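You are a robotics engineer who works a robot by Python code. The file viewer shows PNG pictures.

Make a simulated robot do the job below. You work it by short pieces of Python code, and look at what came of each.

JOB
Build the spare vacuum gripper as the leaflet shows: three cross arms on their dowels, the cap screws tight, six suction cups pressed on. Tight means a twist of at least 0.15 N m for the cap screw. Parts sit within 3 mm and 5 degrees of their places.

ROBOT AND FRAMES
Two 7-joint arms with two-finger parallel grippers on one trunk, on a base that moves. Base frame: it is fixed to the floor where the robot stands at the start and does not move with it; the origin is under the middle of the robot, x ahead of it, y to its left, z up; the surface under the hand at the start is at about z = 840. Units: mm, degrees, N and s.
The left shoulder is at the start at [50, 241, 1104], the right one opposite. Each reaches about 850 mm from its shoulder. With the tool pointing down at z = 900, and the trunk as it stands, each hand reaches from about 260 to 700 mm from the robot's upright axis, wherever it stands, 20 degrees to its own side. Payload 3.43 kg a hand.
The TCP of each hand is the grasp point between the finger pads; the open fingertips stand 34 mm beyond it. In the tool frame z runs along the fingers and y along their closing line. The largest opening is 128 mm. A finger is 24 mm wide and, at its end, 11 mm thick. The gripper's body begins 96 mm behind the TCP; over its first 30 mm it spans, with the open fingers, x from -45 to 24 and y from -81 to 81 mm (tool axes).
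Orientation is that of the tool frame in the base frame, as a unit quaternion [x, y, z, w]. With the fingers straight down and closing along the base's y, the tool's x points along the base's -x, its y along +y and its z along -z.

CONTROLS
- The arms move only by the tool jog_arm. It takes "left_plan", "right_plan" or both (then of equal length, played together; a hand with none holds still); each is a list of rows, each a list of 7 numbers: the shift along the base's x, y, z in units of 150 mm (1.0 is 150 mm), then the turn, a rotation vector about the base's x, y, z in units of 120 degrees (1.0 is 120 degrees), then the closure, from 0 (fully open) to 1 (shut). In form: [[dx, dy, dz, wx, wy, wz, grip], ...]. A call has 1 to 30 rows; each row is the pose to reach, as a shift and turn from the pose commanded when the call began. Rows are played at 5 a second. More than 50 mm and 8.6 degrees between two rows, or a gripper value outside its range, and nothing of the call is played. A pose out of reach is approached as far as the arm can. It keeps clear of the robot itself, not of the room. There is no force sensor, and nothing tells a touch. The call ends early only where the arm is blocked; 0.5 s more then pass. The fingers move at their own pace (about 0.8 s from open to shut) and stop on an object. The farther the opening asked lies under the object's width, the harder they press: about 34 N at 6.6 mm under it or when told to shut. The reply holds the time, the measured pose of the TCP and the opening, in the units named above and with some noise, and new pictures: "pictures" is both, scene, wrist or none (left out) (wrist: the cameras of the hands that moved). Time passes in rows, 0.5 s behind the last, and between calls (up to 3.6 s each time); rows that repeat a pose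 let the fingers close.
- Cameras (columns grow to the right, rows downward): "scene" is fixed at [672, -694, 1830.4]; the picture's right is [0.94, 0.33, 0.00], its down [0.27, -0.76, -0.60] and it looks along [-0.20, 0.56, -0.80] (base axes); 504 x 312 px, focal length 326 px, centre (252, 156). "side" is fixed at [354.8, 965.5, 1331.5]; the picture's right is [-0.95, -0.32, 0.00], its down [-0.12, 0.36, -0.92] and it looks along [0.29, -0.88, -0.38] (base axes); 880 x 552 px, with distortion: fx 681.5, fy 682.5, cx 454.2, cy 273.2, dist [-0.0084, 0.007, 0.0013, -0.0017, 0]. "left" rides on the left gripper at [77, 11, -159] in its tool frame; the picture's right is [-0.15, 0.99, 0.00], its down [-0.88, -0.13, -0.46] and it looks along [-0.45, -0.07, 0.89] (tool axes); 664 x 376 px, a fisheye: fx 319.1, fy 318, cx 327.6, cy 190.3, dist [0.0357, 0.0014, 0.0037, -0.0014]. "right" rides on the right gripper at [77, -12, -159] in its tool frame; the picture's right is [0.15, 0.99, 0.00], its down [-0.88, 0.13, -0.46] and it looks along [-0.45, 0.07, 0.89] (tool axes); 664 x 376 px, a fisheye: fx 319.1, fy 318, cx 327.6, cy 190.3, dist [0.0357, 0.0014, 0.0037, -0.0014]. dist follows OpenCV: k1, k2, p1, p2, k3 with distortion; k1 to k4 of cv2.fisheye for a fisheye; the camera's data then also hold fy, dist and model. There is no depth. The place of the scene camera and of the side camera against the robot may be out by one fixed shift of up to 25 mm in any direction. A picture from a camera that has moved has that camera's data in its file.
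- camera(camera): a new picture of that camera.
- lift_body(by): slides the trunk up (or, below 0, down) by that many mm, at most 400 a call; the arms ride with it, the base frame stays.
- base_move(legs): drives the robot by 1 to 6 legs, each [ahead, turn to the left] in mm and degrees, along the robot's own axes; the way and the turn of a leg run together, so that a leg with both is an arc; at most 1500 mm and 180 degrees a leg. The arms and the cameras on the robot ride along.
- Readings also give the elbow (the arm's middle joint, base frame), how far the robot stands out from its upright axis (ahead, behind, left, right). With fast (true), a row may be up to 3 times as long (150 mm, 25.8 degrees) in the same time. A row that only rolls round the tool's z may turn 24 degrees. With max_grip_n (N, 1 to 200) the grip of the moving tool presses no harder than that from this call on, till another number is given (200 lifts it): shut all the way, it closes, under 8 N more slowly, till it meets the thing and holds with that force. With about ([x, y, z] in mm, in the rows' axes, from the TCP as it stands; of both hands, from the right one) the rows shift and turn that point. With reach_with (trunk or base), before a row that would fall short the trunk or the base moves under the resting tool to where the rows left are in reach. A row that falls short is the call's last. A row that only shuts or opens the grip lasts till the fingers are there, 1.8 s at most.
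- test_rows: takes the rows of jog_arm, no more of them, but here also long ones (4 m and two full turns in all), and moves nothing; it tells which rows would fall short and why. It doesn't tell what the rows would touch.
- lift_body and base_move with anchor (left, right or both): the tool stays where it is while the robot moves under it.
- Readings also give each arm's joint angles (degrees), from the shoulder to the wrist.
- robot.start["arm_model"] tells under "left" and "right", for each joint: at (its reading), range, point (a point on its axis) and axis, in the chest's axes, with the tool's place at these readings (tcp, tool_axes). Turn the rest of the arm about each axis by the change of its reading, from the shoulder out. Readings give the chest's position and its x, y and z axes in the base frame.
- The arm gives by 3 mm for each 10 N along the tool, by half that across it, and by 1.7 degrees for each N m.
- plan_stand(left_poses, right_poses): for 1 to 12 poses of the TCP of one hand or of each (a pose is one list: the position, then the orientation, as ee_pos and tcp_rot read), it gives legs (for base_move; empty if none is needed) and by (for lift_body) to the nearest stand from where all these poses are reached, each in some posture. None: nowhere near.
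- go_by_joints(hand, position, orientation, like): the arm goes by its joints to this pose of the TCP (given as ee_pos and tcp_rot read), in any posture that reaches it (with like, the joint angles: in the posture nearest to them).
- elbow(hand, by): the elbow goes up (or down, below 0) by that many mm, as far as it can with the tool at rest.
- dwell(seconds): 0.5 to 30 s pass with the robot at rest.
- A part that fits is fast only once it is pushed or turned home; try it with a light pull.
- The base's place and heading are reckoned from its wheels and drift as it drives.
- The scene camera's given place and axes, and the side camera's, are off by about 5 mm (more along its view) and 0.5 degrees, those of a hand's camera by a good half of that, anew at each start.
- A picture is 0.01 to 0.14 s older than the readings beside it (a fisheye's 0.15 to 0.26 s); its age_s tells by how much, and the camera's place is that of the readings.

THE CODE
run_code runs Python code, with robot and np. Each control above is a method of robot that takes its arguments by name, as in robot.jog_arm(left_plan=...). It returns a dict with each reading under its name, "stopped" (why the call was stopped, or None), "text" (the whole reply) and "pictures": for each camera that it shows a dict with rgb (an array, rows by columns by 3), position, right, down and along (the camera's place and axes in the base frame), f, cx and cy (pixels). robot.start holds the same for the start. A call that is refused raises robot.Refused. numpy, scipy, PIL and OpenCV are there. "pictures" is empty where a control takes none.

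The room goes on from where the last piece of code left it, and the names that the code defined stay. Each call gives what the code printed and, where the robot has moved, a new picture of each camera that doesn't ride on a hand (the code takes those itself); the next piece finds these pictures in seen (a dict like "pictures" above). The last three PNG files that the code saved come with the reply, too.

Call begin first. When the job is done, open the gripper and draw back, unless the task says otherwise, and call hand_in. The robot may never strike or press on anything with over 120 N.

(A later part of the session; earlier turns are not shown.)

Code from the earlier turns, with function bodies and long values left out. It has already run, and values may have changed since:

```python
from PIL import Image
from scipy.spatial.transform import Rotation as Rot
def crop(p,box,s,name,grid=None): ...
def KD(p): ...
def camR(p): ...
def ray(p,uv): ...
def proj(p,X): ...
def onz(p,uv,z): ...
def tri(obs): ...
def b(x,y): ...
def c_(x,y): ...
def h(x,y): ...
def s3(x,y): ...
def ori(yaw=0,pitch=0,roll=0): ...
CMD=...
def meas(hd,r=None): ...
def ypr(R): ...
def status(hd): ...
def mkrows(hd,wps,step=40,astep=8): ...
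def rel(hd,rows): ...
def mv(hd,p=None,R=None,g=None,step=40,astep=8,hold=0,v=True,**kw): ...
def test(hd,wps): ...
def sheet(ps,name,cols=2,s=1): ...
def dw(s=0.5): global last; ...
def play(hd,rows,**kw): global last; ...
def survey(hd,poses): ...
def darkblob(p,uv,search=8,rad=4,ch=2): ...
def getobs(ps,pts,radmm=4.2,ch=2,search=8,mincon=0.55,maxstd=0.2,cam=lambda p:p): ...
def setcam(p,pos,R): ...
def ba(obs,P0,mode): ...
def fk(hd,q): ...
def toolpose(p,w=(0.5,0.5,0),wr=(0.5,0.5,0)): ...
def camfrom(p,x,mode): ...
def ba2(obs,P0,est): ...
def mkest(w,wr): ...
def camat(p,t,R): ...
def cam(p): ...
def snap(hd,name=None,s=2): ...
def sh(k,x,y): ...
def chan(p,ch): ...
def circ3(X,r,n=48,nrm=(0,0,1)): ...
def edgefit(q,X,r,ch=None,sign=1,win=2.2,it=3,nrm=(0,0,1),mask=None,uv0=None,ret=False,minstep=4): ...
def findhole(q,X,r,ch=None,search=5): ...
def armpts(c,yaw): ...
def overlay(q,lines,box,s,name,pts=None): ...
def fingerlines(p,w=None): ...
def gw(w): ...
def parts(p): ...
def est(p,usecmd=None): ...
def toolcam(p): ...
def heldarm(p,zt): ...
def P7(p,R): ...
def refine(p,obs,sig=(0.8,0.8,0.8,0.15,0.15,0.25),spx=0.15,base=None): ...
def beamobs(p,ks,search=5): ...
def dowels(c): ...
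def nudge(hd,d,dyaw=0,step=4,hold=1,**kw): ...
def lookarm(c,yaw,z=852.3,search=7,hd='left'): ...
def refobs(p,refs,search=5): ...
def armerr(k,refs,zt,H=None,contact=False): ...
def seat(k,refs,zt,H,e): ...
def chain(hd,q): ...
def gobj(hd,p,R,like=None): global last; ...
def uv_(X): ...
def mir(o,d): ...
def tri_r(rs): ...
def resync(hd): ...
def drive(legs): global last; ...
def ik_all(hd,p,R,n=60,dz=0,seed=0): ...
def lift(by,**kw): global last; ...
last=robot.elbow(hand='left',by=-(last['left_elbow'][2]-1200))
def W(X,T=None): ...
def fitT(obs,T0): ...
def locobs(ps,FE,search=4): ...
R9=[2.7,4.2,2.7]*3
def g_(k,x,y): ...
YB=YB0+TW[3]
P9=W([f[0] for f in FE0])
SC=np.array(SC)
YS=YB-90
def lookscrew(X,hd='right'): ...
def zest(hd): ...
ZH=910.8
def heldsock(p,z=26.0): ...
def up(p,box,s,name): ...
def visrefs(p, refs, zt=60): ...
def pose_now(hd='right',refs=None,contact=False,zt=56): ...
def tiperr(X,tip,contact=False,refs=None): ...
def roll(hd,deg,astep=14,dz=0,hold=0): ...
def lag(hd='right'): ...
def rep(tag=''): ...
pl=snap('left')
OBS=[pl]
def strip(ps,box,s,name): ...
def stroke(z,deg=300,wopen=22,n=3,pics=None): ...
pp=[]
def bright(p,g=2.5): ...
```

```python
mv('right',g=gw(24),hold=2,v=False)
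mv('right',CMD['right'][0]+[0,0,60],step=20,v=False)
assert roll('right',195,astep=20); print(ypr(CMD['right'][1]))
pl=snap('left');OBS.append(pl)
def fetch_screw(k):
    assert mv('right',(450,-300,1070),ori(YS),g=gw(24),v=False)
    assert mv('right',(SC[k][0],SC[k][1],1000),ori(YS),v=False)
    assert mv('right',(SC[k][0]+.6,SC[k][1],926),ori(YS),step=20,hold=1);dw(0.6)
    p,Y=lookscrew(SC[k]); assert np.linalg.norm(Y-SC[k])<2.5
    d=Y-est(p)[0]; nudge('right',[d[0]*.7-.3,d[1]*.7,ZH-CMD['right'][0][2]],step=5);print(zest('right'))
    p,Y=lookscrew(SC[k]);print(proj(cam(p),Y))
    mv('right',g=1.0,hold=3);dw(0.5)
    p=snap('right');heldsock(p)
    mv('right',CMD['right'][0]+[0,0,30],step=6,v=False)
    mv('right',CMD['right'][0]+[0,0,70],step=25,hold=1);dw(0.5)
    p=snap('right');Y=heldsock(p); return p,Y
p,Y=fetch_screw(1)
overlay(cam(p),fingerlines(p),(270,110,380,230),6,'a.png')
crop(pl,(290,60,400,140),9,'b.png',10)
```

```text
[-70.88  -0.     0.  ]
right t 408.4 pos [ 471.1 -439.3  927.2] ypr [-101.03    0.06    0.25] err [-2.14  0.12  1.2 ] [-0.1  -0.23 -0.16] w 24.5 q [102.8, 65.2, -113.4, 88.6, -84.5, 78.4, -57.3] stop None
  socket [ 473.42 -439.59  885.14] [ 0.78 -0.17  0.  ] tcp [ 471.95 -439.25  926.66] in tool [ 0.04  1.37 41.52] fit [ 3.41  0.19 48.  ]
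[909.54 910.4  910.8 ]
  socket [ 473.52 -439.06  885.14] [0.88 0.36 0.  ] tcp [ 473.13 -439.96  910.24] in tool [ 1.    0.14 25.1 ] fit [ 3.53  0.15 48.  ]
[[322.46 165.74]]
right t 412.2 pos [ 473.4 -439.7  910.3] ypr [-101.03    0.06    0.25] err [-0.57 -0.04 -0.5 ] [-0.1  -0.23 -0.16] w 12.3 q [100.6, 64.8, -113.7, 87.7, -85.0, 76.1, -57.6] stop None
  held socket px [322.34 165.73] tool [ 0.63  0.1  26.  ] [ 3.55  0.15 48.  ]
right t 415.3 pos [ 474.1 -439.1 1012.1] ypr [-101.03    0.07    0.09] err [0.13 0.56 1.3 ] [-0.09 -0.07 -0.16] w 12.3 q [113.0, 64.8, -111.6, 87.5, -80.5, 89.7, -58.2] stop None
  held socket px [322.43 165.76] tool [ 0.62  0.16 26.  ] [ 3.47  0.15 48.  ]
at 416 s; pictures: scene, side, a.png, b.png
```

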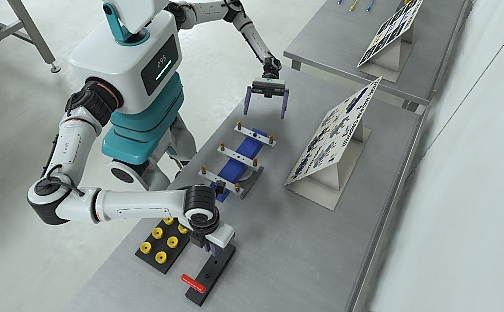

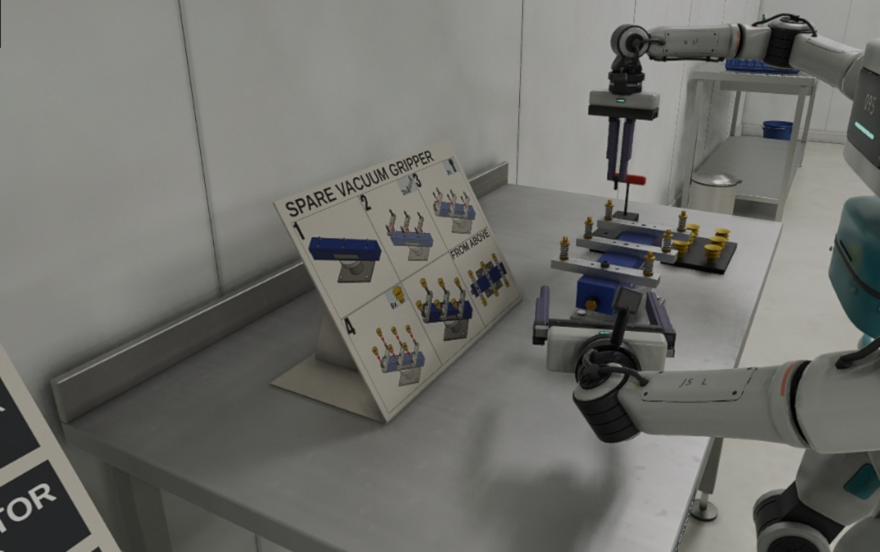

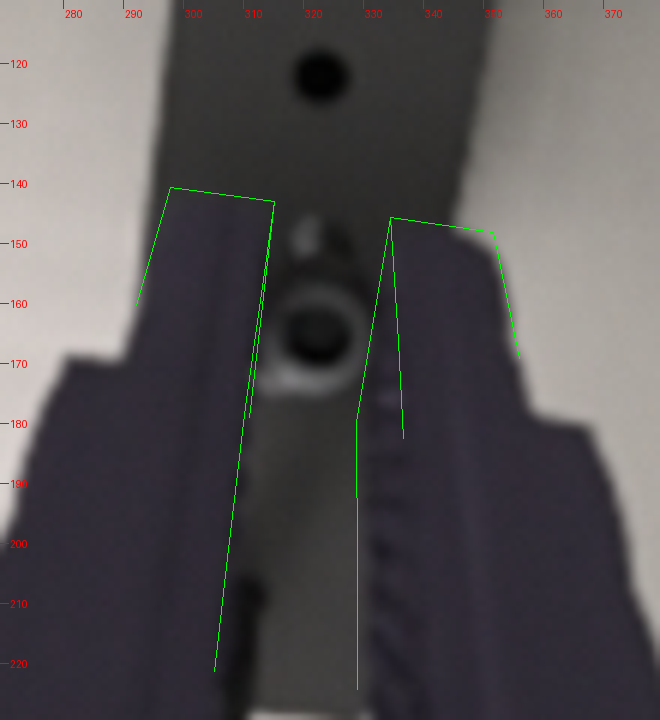

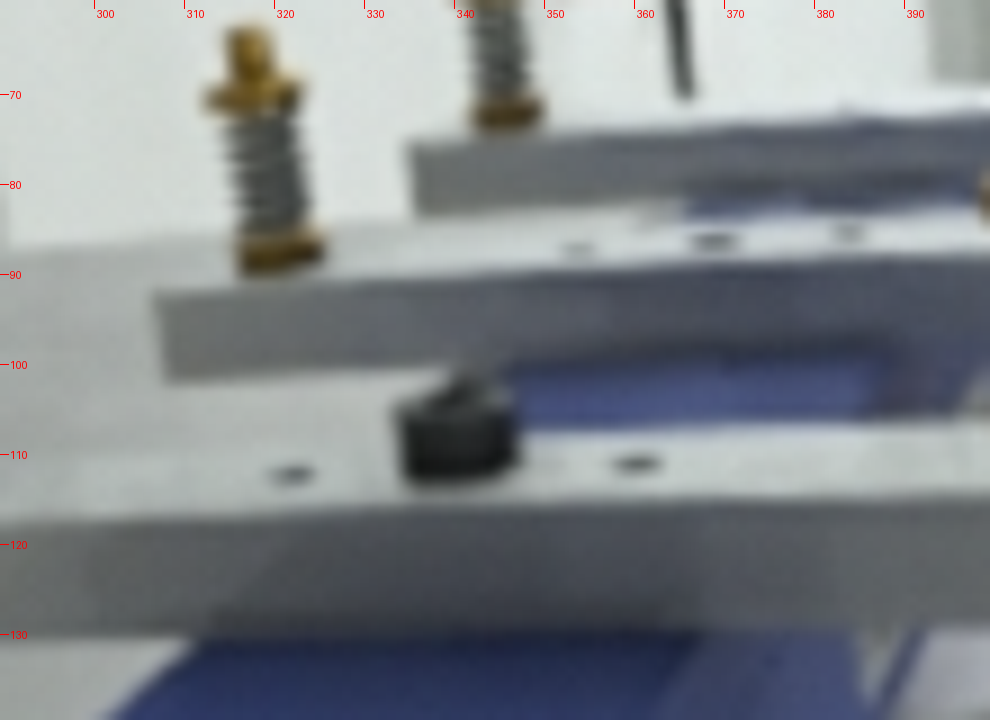

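```python
REFS=[(P9[k],R9[k],0) for k in(0,2,3,5,6,7,8)]
def insert_screw(j,Y):
    X=P9[3*j+1]; tip=np.array([Y[0],Y[1],55.])
    assert mv('right',(450,-330,1075),ori(-60),v=False)
    assert mv('right',(X[0],X[1],1072),ori(YB),v=False)
    assert mv('right',X-ori(YB).apply(tip)+[0,0,10],ori(YB),step=15,hold=1);dw(0.6)
    p,q,e=tiperr(X,tip)
    nudge('right',[-e[0]*.8,-e[1]*.8,-(e[2]-3)],step=4)
    p,q,e=tiperr(X,tip)
    for i in range(3):
        if np.hypot(e[0],e[1])<0.6: break
        nudge('right',[-e[0]*.6,-e[1]*.6,0]);p,q,e=tiperr(X,tip)
    for dz in(-6,-5,-4,-2.5,-2):
        z0=e[2]; nudge('right',[-e[0]*.4,-e[1]*.4,dz],step=2.5)
        p,q,e=tiperr(X,tip,True);print(zest('right'))
        if (e[2]+X[2]+55)-CMD['right'][0][2]>2.4: print('stopped');break
    return p,e
p,e=insert_screw(1,Y)
pl=snap('left');crop(pl,(330,50,410,110),11,'a.png',10)
crop(p,(280,110,370,200),6,'b.png',10)
```

```text
right t 420.5 pos [ 425.1 -109.2 1025.7] ypr [-10.91   0.01  -0.11] err [-0.18  0.28  0.57] [-0.11  0.01 -0.03] w 12.3 q [108.0, 29.1, -100.3, 103.2, -75.0, 85.4, -96.9] stop None
  refine [-0.64 -0.75 -0.18  0.06 -0.    0.08] res px [ 0.04  0.06 -0.03  0.04 -0.07 -0.19 -0.01  0.04  0.01 -0.05  0.05  0.09]
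  tip err [-1.4  -1.24 10.27] tcp [ 423.92 -110.65 1025.4 ] ypr [-10.98  -0.03  -0.08]
  refine [-0.32 -0.65 -0.12  0.03  0.01  0.02] res px [ 0.05  0.1  -0.04 -0.03 -0.07 -0.13  0.03 -0.04 -0.03  0.03  0.06  0.08]
  tip err [-0.25  0.38  2.71] tcp [ 425.07 -109.01 1017.84] ypr [-10.99  -0.02  -0.1 ]
  refine [-0.01 -1.08  0.58  0.16 -0.07  0.04] res px [ 0.02  0.24  0.01  0.05 -0.11 -0.46 -0.03  0.07  0.1   0.04  0.02  0.12]
  tip err [-0.13  0.39 -3.75] tcp [ 425.15 -109.11 1011.38] ypr [-10.93  -0.     0.01]
[1010.97 1010.3  1011.86]
  ref not found [ 405.97 -105.63  960.13]
  refine [-0.21 -0.47  0.18 -0.05  0.05  0.03] res px [ 0.02  0.03 -0.03 -0.03 -0.07 -0.05  0.01  0.02  0.06  0.03]
  tip err [ 0.26  0.32 -8.12] tcp [ 425.61 -109.02 1007.01] ypr [-11.02  -0.04  -0.16]
[1007.32 1007.2  1006.86]
  refine [-0.08 -0.74  0.32  0.07  0.01  0.07] res px [ 0.08  0.06 -0.01 -0.08 -0.12  0.04  0.03 -0.11 -0.    0.04  0.02  0.05]
  tip err [  0.33   0.05 -12.86] tcp [ 425.72 -109.37 1002.27] ypr [-10.96  -0.1   -0.08]
[1002.27 1002.   1002.86]
  refine [ 0.12 -0.6  -0.49  0.12 -0.06  0.05] res px [-0.02  0.09  0.02  0.03 -0.08 -0.18  0.01 -0.02  0.06  0.05  0.02  0.06]
  tip err [  0.02  -0.18 -15.28] tcp [ 425.33 -109.58  999.86] ypr [-10.98  -0.01  -0.09]
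[ 999.65 1001.3  1000.36]
  refine [ 0.33 -0.37 -0.15  0.11 -0.07 -0.01] res px [ 0.03  0.09 -0.02  0.03 -0.08 -0.19  0.02 -0.04  0.07  0.02 -0.01  0.12]
  tip err [  0.32  -0.4  -16.76] tcp [ 425.63 -109.74  998.37] ypr [-11.02  -0.    -0.15]
[997.79 998.7  998.36]
at 429 s; pictures: scene, side, a.png, b.png
```

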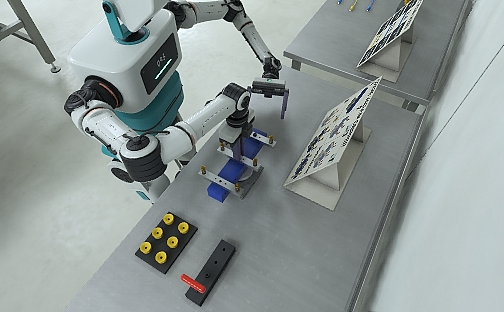

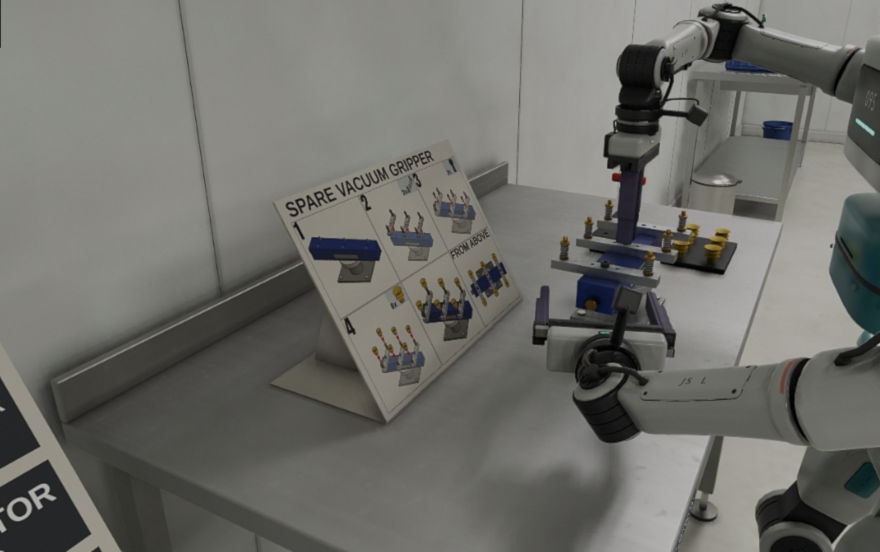

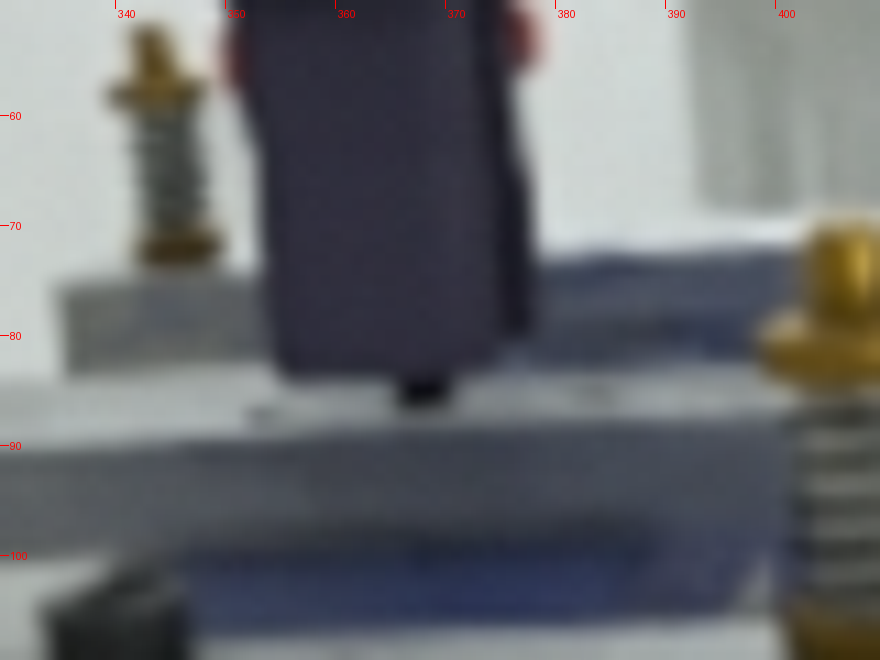

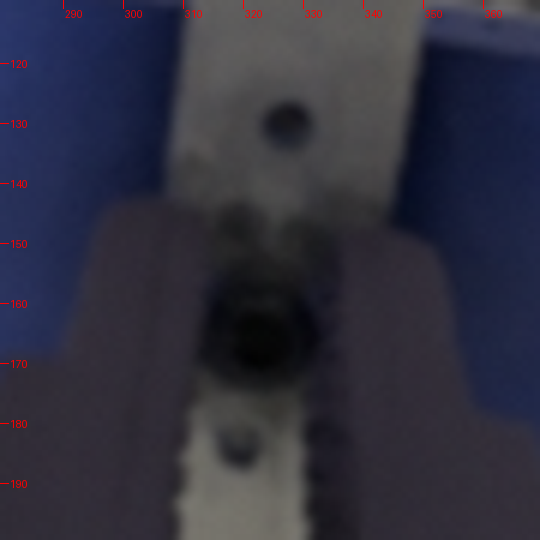

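```python
def rollabout(hd,deg,off,dz=0,astep=8):
    p0,R0_,g=CMD[hd]; n=int(np.ceil(abs(deg)/astep)); off=np.array([off[0],off[1],0.]); c=p0+R0_.apply(off); rows=[]
    for i in range(1,n+1):
        R=Rot.from_euler('z',deg*i/n,degrees=True)*R0_; rows.append((c-R.apply(off)+[0,0,dz*i/n],R,g))
    return play(hd,rows+[rows[-1]])
def start_thread(Y):
    nudge('right',[0,0,-2],step=2);rep('press')
    for i in range(3):
        assert rollabout('right',-85,Y,dz=-0.25);dw(0.5);rep()
    nudge('right',[0,0,5],step=2);rep('pull')
    nudge('right',[0,0,-4],step=2);rep('back')
    CMD_c=CMD['right'][0]+CMD['right'][1].apply([Y[0],Y[1],0]); return CMD_c
cM=start_thread(Y);print(cM)
pl=snap('left');OBS=[pl];crop(pl,(345,60,395,100),12,'a.png',10)
```

```text
press yaw -11 z [998.32 998.7  996.36] lag [-0.11 -0.14] xy [-0.7  -0.33] q7 -96.4 w 12.3
 yaw -96 z [998.08 997.5  996.11] lag [0.14 0.04] xy [-1.01 -0.31] q7 -12.6 w 12.3
 yaw 179 z [997.83 997.3  995.86] lag [-0.13 -0.15] xy [-0.82  0.02] q7 70.7 w 12.3
 yaw 94 z [997.17 997.3  995.61] lag [-0.33 -0.31] xy [ 0.35 -1.03] q7 152.0 w 12.3
pull yaw 94 z [ 997.35  997.3  1000.61] lag [-0.14 -0.31] xy [ 0.35 -1.03] q7 152.0 w 12.3
back yaw 94 z [997.35 997.3  996.61] lag [-0.09 -0.23] xy [ 0.25 -1.03] q7 152.0 w 12.3
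[ 425.73 -108.6   996.61]
at 442 s; pictures: scene, side, a.png
```

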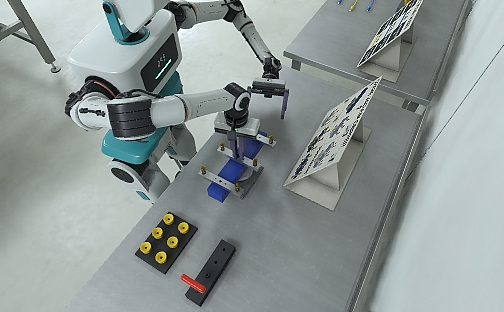

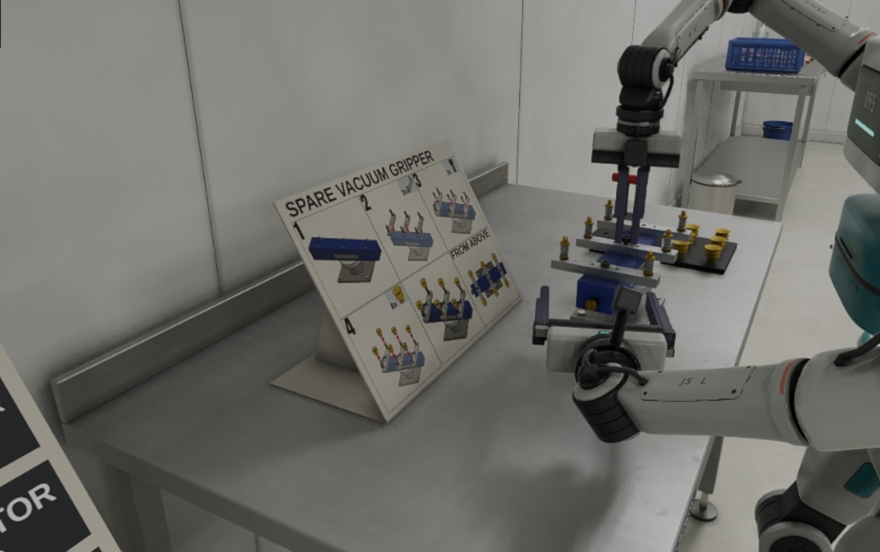

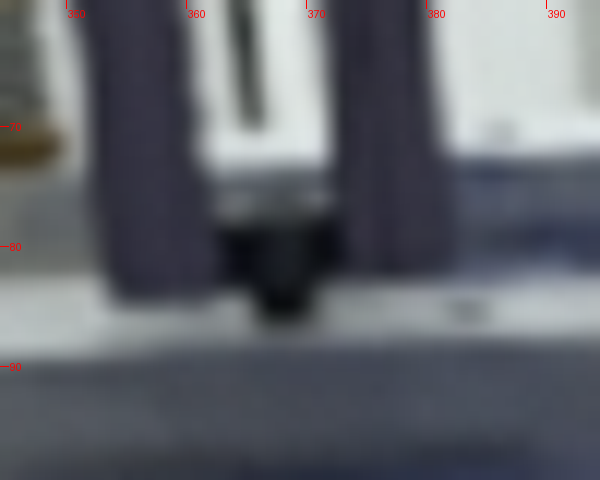

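```python
def rundown(c,z=996.3):
    mv('right',g=gw(22),hold=2,v=False)
    mv('right',(c[0],c[1],z+.5),hold=1,v=False)
    for i in range(3):
        stroke(z,n=2); OBS.append(snap('left'))
    mv('right',g=gw(22),hold=2,v=False)
    assert roll('right',300,astep=20)
    mv('right',(c[0],c[1],z-.4),hold=1,v=False)
    mv('right',g=1.0,hold=2,v=False);rep('gripped');w0=last['right_gripper_width']
    for i in range(10):
        assert roll('right',-30,hold=1);dw(0.5);rep()
        if last['right_gripper_width']<w0-0.7: print('slips');break
    OBS.append(snap('left'))
rundown(cM)
strip(OBS,(352,66,384,96),11,'a.png')
```

```text
gripped yaw 34 z [996.62 997.   996.3 ] lag [0.11 0.07] xy [-1.43 -0.7 ] q7 -141.2 w 12.1
 yaw -116 z [995.91 995.2  996.3 ] lag [-0.3  -0.37] xy [-0.43 -0.8 ] q7 7.7 w 12.2
 yaw 94 z [994.24 995.2  996.3 ] lag [-0.3  -0.31] xy [-1.43 -1.2 ] q7 152.1 w 12.2
gripped yaw 34 z [995.85 995.5  996.3 ] lag [0.02 0.07] xy [-0.93 -1.1 ] q7 -140.7 w 12.1
 yaw -116 z [995.92 995.   996.3 ] lag [-0.39 -0.37] xy [-0.63 -0.9 ] q7 7.5 w 12.1
 yaw 94 z [995.15 994.6  996.3 ] lag [-0.47 -0.4 ] xy [-0.33 -1.1 ] q7 152.3 w 12.1
gripped yaw 34 z [996.73 995.5  996.3 ] lag [-0.08 -0.15] xy [-0.33 -0.6 ] q7 -140.7 w 12.4
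 yaw -116 z [994.77 995.8  996.3 ] lag [-0.42 -0.27] xy [0.47 0.4 ] q7 7.8 w 12.4
 yaw 94 z [994.67 995.3  996.3 ] lag [-0.03 -0.15] xy [0.47 0.3 ] q7 152.4 w 12.4
gripped yaw 34 z [996.13 995.3  995.9 ] lag [-0.22 -0.3 ] xy [-0.73 -0.7 ] q7 -140.5 w 12.2
 yaw 4 z [996.93 995.2  995.9 ] lag [-0.17  0.  ] xy [-0.83 -0.3 ] q7 -110.8 w 12.2
 yaw -26 z [997.24 996.   995.9 ] lag [-0.2  -0.14] xy [-0.13 -0.  ] q7 -81.3 w 12.2
 yaw -56 z [997.28 995.9  995.9 ] lag [-0.11 -0.33] xy [0.07 0.4 ] q7 -51.4 w 12.2
 yaw -86 z [995.76 995.6  995.9 ] lag [0.08 0.01] xy [-0.23  0.4 ] q7 -22.4 w 12.2
 yaw -116 z [995.16 995.4  995.9 ] lag [-0.02 -0.01] xy [0.07 0.4 ] q7 7.3 w 12.2
 yaw -146 z [995.14 995.3  995.9 ] lag [-0.18 -0.3 ] xy [0.17 0.1 ] q7 36.9 w 12.2
 yaw -176 z [995.19 995.2  995.9 ] lag [-0.01 -0.11] xy [ 0.07 -0.1 ] q7 66.7 w 12.2
 yaw 154 z [996.24 994.8  995.9 ] lag [-0.1  -0.14] xy [-0.23 -0.9 ] q7 95.7 w 12.2
 yaw 124 z [995.38 994.7  995.9 ] lag [-0.02 -0.17] xy [-0.43 -1.  ] q7 124.4 w 12.2
 yaw 94 z [996.04 995.8  995.9 ] lag [-0.35 -0.31] xy [-1.33  0.7 ] q7 153.2 w 10.6
slips
at 508 s; pictures: scene, side, a.png
```

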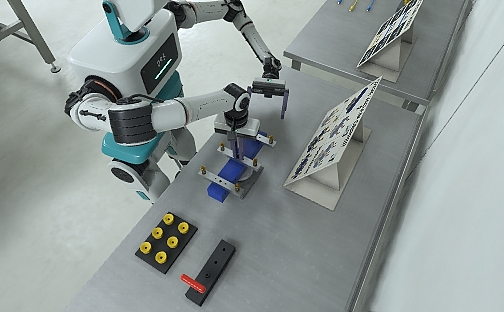

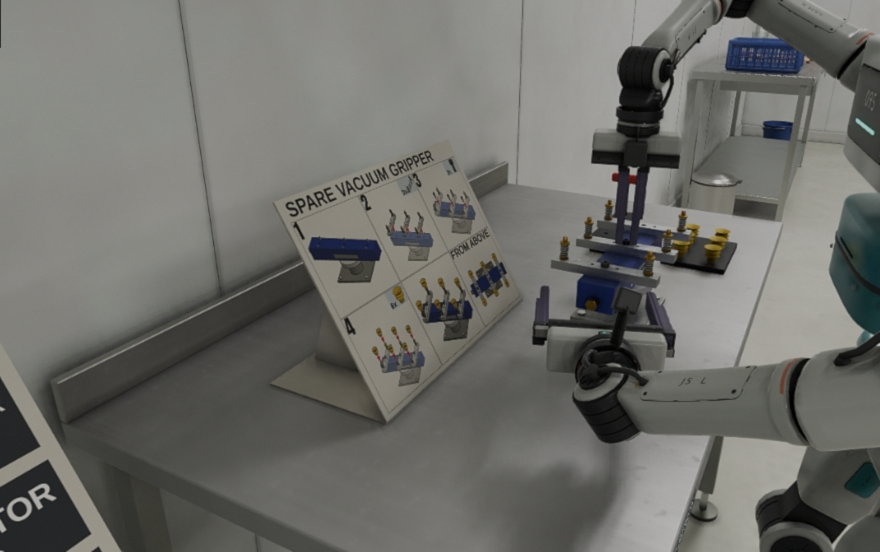

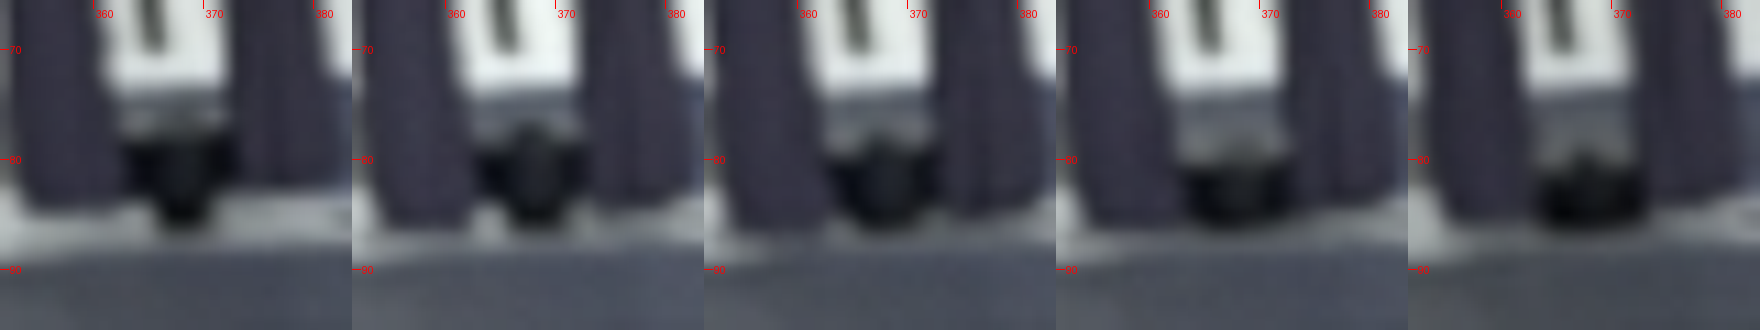

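```python
def leave_screw():
    mv('right',g=gw(24),hold=2,v=False)
    mv('right',CMD['right'][0]+[0,0,60],step=20,v=False)
    y=ypr(CMD['right'][1])[0]; y=y if y<50 else y-360
    assert roll('right',-71-y,astep=20); print(ypr(CMD['right'][1]))
leave_screw()
p,Y=fetch_screw(2)
REFS=[(P9[k],R9[k],0) for k in(0,2,3,5,6,8)]
p,e=insert_screw(2,Y)
pl=snap('left');crop(pl,(345,40,425,100),11,'a.png',10)
crop(p,(280,110,370,200),6,'b.png',10)
```

```text
[-71.  -0.   0.]
right t 517.9 pos [ 463.9 -482.9  925.5] ypr [-100.87   -0.23   -0.1 ] err [-0.97  0.75 -0.5 ] [0.25 0.06 0.  ] w 24.7 q [99.8, 69.5, -109.8, 84.9, -85.4, 79.7, -64.8] stop None
  socket [ 465.03 -483.36  885.06] [0.76 0.29 0.  ] tcp [ 463.27 -483.24  925.34] in tool [ 0.08  1.72 40.29] fit [ 3.33  0.31 48.  ]
[910.4 912.2 910.8]
  socket [ 465.2  -483.72  885.06] [ 0.93 -0.07  0.  ] tcp [ 465.5  -483.34  910.86] in tool [-0.53 -0.29 25.81] fit [ 3.45  0.46 48.  ]
[[321.44 167.47]]
right t 521.7 pos [ 465.7 -483.3  912.2] ypr [-100.87   -0.25    0.06] err [-0.1   0.43  1.4 ] [ 0.23 -0.1   0.  ] w 12.0 q [97.9, 68.8, -110.0, 83.9, -85.6, 77.5, -65.0] stop None
  held socket px [322.35 167.56] tool [-0.59  0.28 26.  ] [ 3.35  0.21 48.  ]
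right t 524.8 pos [ 463.  -482.1 1009.6] ypr [-100.87    0.02   -0.16] err [-2.8   1.63 -1.2 ] [0.02 0.16 0.  ] w 12.0 q [106.9, 69.5, -103.9, 84.5, -84.3, 92.7, -64.7] stop None
  held socket px [322.14 167.4 ] tool [-0.5   0.14 26.  ] [ 3.48  0.18 48.  ]
right t 529.9 pos [ 401.8 -217.4 1023.9] ypr [-10.78   0.02  -0.23] err [-1.73  0.33 -1.23] [-0.23  0.02  0.09] w 12.0 q [106.6, 49.7, -97.7, 114.5, -78.3, 90.2, -105.0] stop None
  refine [ 0.32 -0.13 -0.66  0.11 -0.05  0.09] res px [ 0.03  0.11  0.09  0.02 -0.04 -0.3  -0.2   0.06  0.13  0.13]
  tip err [-1.14  0.29  8.85] tcp [ 402.35 -217.46 1023.98] ypr [-10.79   0.05   0.02]
  refine [ 0.22 -0.05 -0.43  0.07 -0.    0.01] res px [ 0.07  0.07 -0.02  0.02 -0.03 -0.18 -0.08 -0.01  0.06  0.09]
  tip err [-0.12  0.57  2.91] tcp [ 403.4  -217.12 1018.04] ypr [-10.83   0.02  -0.04]
  refine [ 0.79 -0.68 -0.25  0.08 -0.03 -0.02] res px [ 0.06 -0.02  0.04  0.07  0.03 -0.14 -0.23  0.03  0.09  0.08]
  tip err [ 0.16 -0.35 -2.22] tcp [ 403.69 -218.06 1012.91] ypr [-10.83   0.01  -0.03]
[1012.62 1013.9  1013.28]
  refine [ 0.74 -0.33  0.2   0.09  0.02  0.19] res px [ 0.08  0.04 -0.07  0.19  0.11 -0.28 -0.11 -0.17  0.    0.24]
  tip err [ 0.65 -0.48 -7.19] tcp [ 404.18 -218.19 1007.94] ypr [-10.72   0.01  -0.02]
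[1007.88 1007.   1008.28]
  refine [ 0.78 -0.1  -0.71  0.08  0.    0.15] res px [ 0.08  0.1  -0.03  0.14  0.03 -0.33 -0.14 -0.12  0.07  0.24]
  tip err [ -0.23  -0.72 -10.54] tcp [ 403.27 -218.45 1004.59] ypr [-10.75   0.04  -0.  ]
[1004.64 1005.6  1004.28]
  ref not found [ 385.4  -214.11  960.13]
  refine [-0.23 -0.77  0.05  0.03 -0.01 -0.09] res px [-0.01  0.02  0.04  0.    0.03 -0.04 -0.07  0.02]
  tip err [ -1.31  -0.11 -13.45] tcp [ 402.16 -217.74 1001.68] ypr [-10.89   0.09  -0.1 ]
[1001.   1002.3  1001.78]
  ref not found [ 385.4  -214.11  960.13]
  refine [ 0.46 -0.5   0.24  0.13 -0.01 -0.09] res px [-0.01  0.1   0.09 -0.06 -0.03  0.03 -0.04 -0.05]
  tip err [  0.25   0.36 -15.39] tcp [ 403.79 -217.32  999.74] ypr [-10.88  -0.    -0.06]
[ 998.84 1000.1   999.78]
at 538 s; pictures: scene, side, a.png, b.png
```

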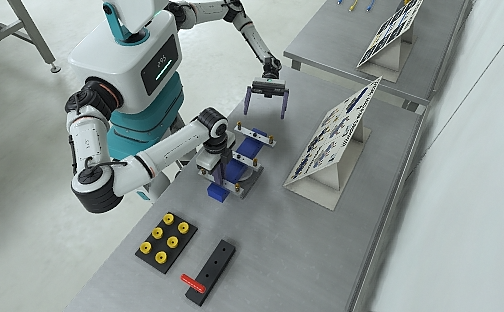

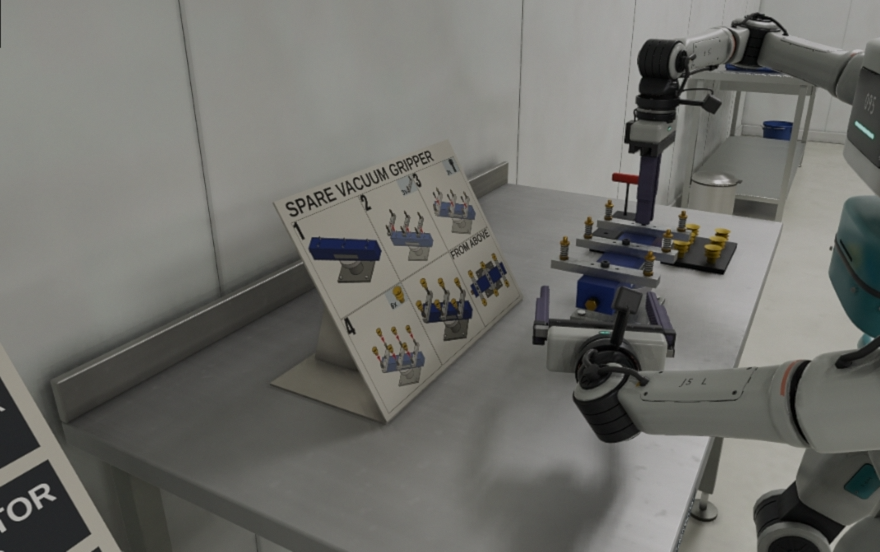

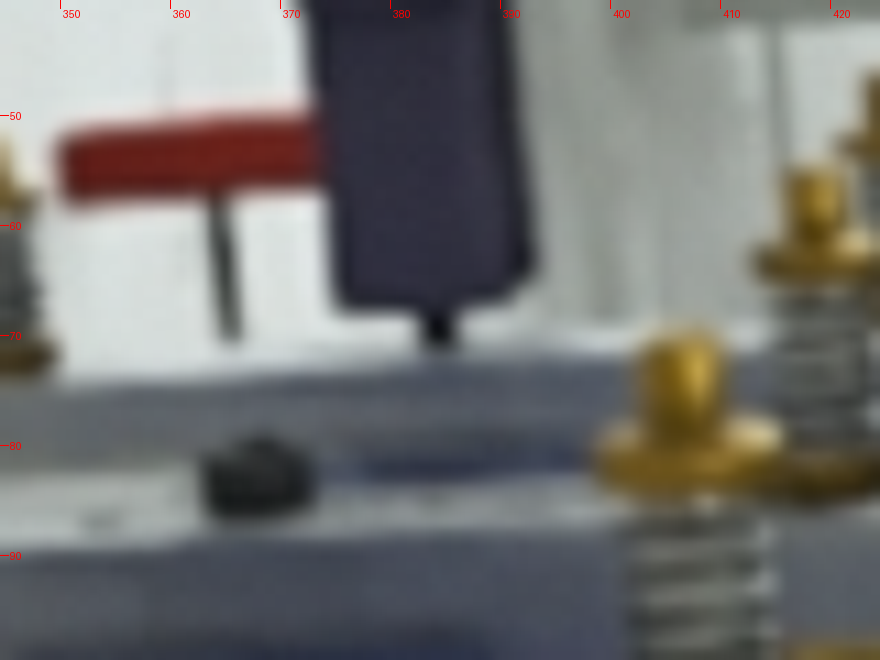

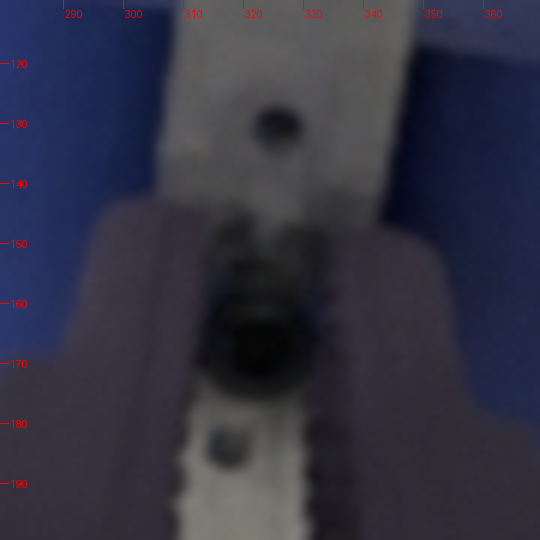

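```python
nudge('right',[0,0,-0.8]);
cR=start_thread(Y);print(cR)
assert zest('right')[:2].mean()<999.5
OBS=[snap('left')]
rundown(cR)
strip(OBS,(368,52,400,82),11,'a.png')
```

```text
press yaw -11 z [998.15 998.4  996.98] lag [-0.09 -0.03] xy [-1.58  0.63] q7 -104.8 w 12.0
 yaw -96 z [999.38 998.7  996.73] lag [-0.1   0.04] xy [0.08 1.37] q7 -20.1 w 12.0
 yaw 179 z [999.05 999.   996.48] lag [-0.03 -0.04] xy [-1.11  0.96] q7 64.2 w 12.0
 yaw 94 z [998.37 998.7  996.23] lag [-0.14 -0.15] xy [-1.17  1.18] q7 148.7 w 12.0
pull yaw 94 z [ 997.61  998.7  1001.23] lag [-0.1   0.01] xy [-1.07  1.18] q7 148.7 w 12.0
back yaw 94 z [995.85 998.7  997.23] lag [0.01 0.01] xy [-1.17  1.18] q7 148.6 w 12.0
[ 405.3  -217.49  997.23]
gripped yaw 34 z [996.03 994.5  996.3 ] lag [-0.07 -0.15] xy [-0.   -0.21] q7 -149.8 w 12.1
 yaw -116 z [995.07 994.9  996.3 ] lag [-0.15 -0.11] xy [-1.1   1.59] q7 -0.2 w 12.1
 yaw 94 z [995.47 994.   996.3 ] lag [-0.01  0.01] xy [-1.1  -0.61] q7 149.1 w 12.1
gripped yaw 34 z [997.2 997.3 996.3] lag [0.09 0.18] xy [-1.9  -0.51] q7 -150.0 w 12.0
 yaw -116 z [997.25 995.5  996.3 ] lag [-0.1  -0.01] xy [-0.6   0.39] q7 -0.1 w 12.0
 yaw 94 z [994.88 996.2  996.3 ] lag [-0.12 -0.15] xy [-1.   -0.11] q7 148.8 w 12.0
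gripped yaw 34 z [996.73 995.4  996.3 ] lag [-0.11 -0.04] xy [-0.4  -0.01] q7 -149.7 w 12.4
 yaw -116 z [995.85 996.9  996.3 ] lag [0.14 0.14] xy [-0.6  -0.81] q7 -0.4 w 12.4
 yaw 94 z [994.91 995.   996.3 ] lag [-0.28 -0.15] xy [-0.7  -0.01] q7 148.7 w 12.4
gripped yaw 34 z [995.84 995.2  995.9 ] lag [-0.12 -0.15] xy [-1.3  -0.41] q7 -149.7 w 12.0
 yaw 4 z [996.21 995.1  995.9 ] lag [-0.  0.] xy [-1.3  -0.01] q7 -120.1 w 12.0
 yaw -26 z [994.99 995.   995.9 ] lag [-0.22 -0.03] xy [-1.1  -0.11] q7 -89.8 w 12.0
 yaw -56 z [996.54 994.9  995.9 ] lag [0.2  0.18] xy [-0.9   0.09] q7 -60.3 w 12.0
 yaw -86 z [995.32 995.4  995.9 ] lag [-0.09 -0.23] xy [-0.2   0.99] q7 -30.3 w 12.0
 yaw -116 z [996.08 995.3  995.9 ] lag [-0.43 -0.27] xy [0.1  1.09] q7 0.3 w 12.0
 yaw -146 z [995.98 995.   995.9 ] lag [-0.1  -0.04] xy [0.1  0.19] q7 29.7 w 12.0
 yaw -176 z [996.53 994.9  995.9 ] lag [-0.16 -0.22] xy [ 0.2  -0.11] q7 59.4 w 12.0
 yaw 154 z [995.82 994.8  995.9 ] lag [-0.18 -0.14] xy [-0.1   0.29] q7 89.5 w 12.0
 yaw 124 z [994.07 994.8  995.9 ] lag [0.19 0.18] xy [-0.2   0.09] q7 118.5 w 12.0
 yaw 94 z [995.25 995.   995.9 ] lag [-0.18 -0.23] xy [-0.7  -0.21] q7 149.1 w 10.3
slips
at 622 s; pictures: scene, side, a.png
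```

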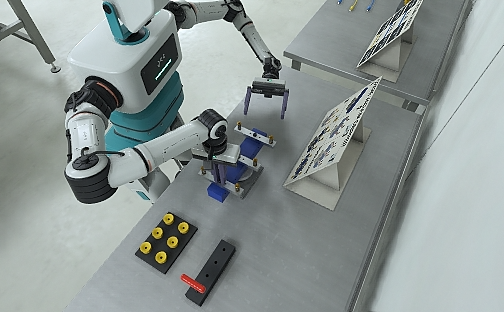

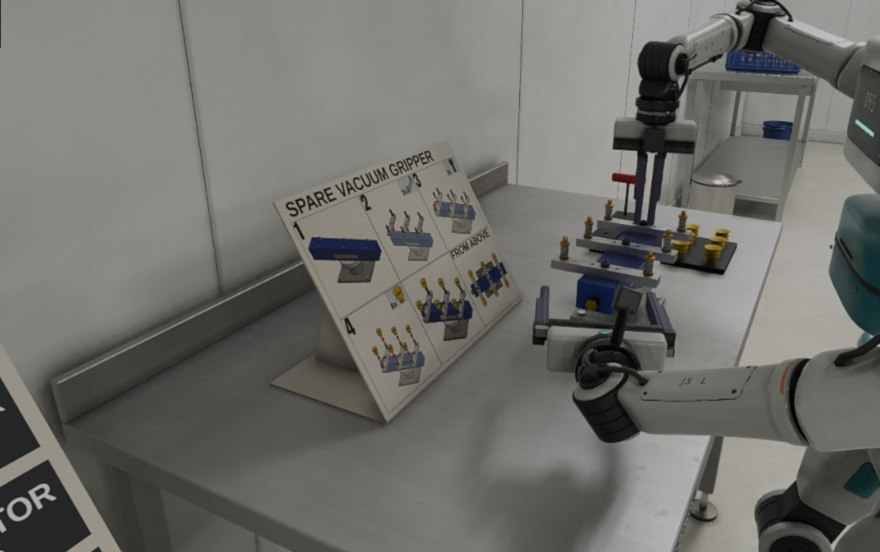

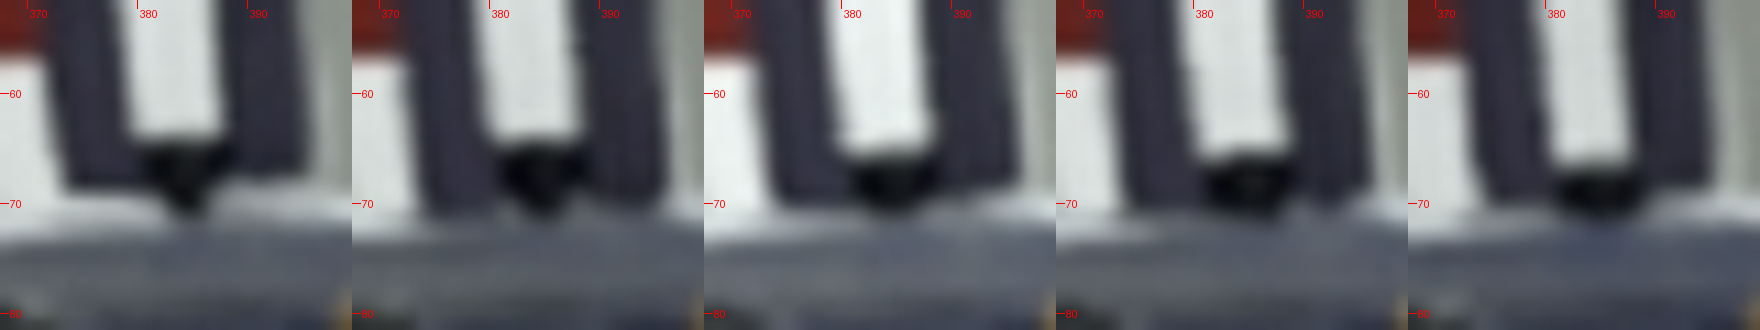

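```python
leave_screw()
mv('right',g=gw(60),v=False)
psV=[]
for j,yw in((2,-80),(1,YB),(0,YB)):
    X=P9[3*j+1]; Rv=ori(yw); pos=X+[0,0,85]-Rv.apply([45,0,0])
    mv('right',np.r_[pos[:2],1055],Rv,v=False); mv('right',pos,Rv,hold=1,v=False);dw(0.6); psV.append(snap('right'))
    mv('right',np.r_[pos[:2],1055],Rv,v=False)
ims=[]
for p_,j in zip(psV,(2,1,0)):
    u,v=proj(cam(p_),P9[3*j+1]+[0,0,8])[0]; ims.append(crop(bright(p_,1.8),(u-20,v-20,u+20,v+20),14,'a.png'))
im=Image.new('RGB',(560*3,560));[im.paste(m,(560*i,0)) for i,m in enumerate(ims)];im.save('a.png')
mv('right',(440,-300,1060),ori(-60),g=gw(50),v=False)
psK=survey('right',[((480,-440,1040),ori(-100)),((455,-532,1040),ori(-100)),((455,-532,1030),ori(-190.9)),((415,-490,1030),ori(-190.9))])
sheet(psK,'b.png',2,1.3)
```

```text
[-71.  -0.   0.]
right t 642.3 pos [ 479.6 -439.5 1039.2] ypr [-99.9    0.16   0.01] err [-0.4  0.5 -0.8] [-0.16  0.01  0.1 ] w 50.6 q [106.7, 64.0, -98.7, 84.7, -83.6, 97.1, -59.5] stop None
     193 [  76.68  -10.88 -158.6 ] [  75.82  -10.23 -159.62] [-27.41  -0.05  81.45]
right t 644.1 pos [ 455.  -531.7 1040.1] ypr [-99.82  -0.     0.  ] err [0.  0.3 0.1] [-0.   -0.    0.18] w 50.6 q [106.7, 71.5, -97.5, 77.6, -86.7, 99.3, -74.0] stop None
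     194 [  75.8    -9.51 -159.  ] [  75.54   -9.21 -158.9 ] [-27.1    0.07  81.52]
right t 647.5 pos [ 455.2 -531.5 1029.7] ypr [169.22   0.24  -0.09] err [ 0.2  0.5 -0.3] [0.14 0.22 0.12] w 50.6 q [103.3, 72.2, -95.3, 78.2, -87.3, 98.2, 16.9] stop None
     195 [  78.1   -11.17 -158.7 ] [  77.35  -10.74 -159.31] [-27.32  -0.11  81.47]
right t 649.3 pos [ 414.8 -489.1 1030.5] ypr [169.22  -0.     0.  ] err [-0.2  0.9  0.5] [-0.   -0.    0.12] w 50.6 q [103.7, 78.5, -93.9, 94.7, -86.5, 99.3, 27.2] stop None
     196 [  79.07  -10.34 -159.6 ] [  79.46   -9.33 -159.1 ] [-26.98  -0.13  81.54]
at 649 s; pictures: scene, side, a.png, b.png
```

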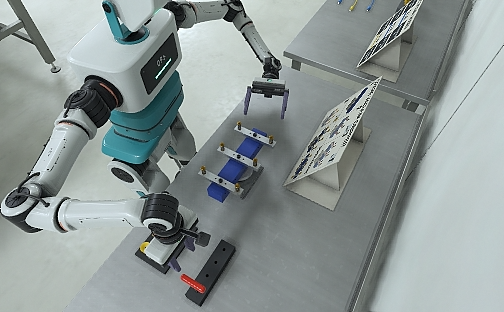

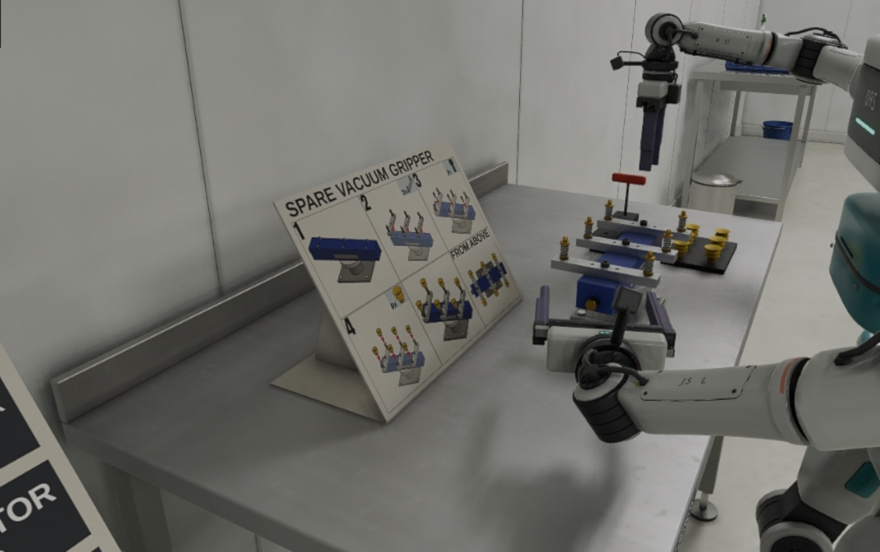

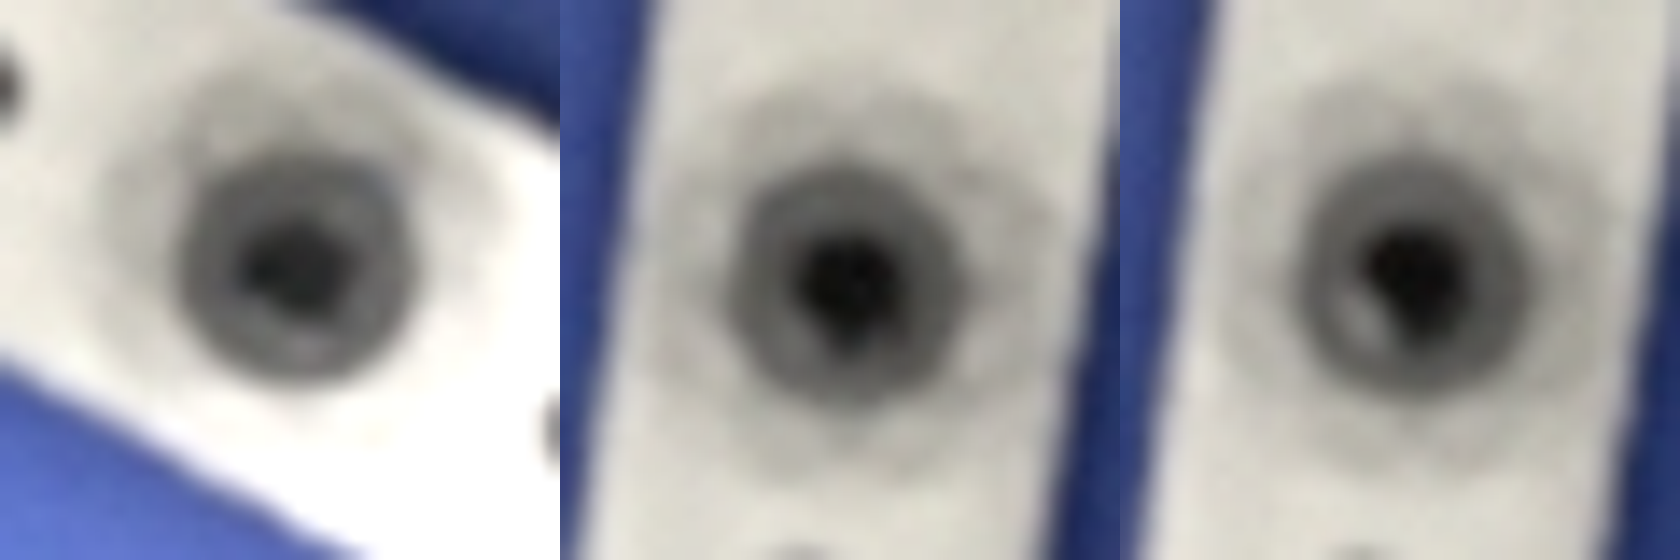

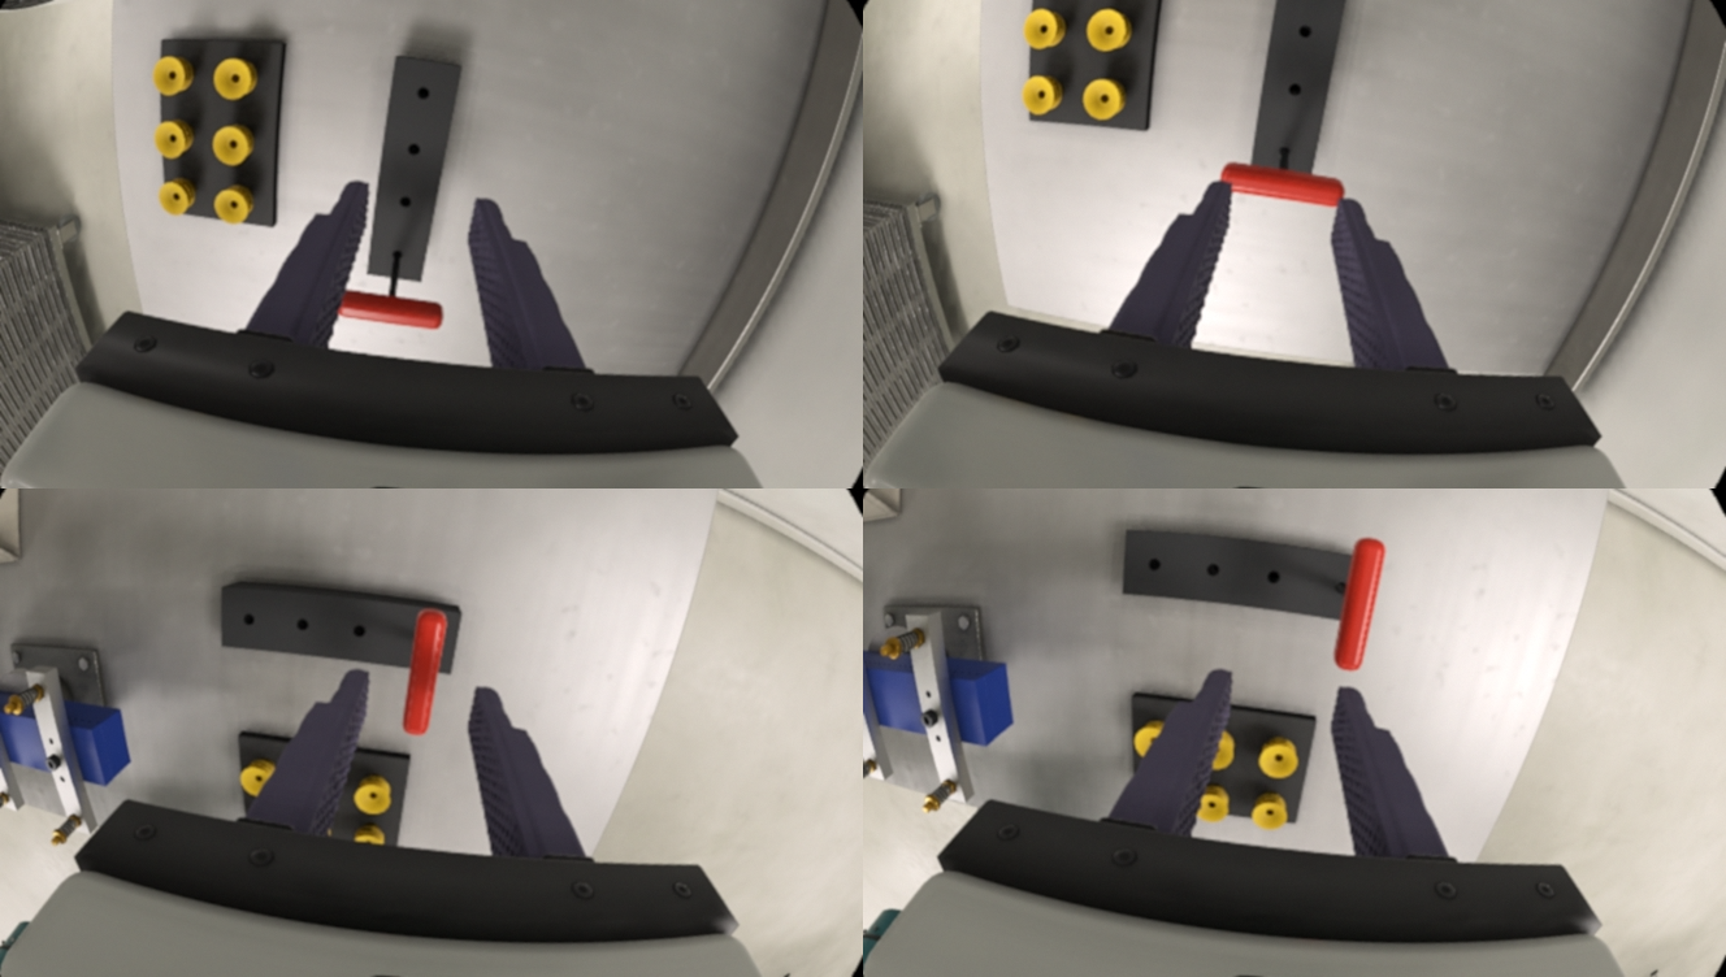

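```python
import skimage
```

```text
Traceback (most recent call last):
  File "code79", line 2, in <module>
    import skimage
ModuleNotFoundError: No module named 'skimage'
at 649 s; pictures: none, as the robot has not moved
```

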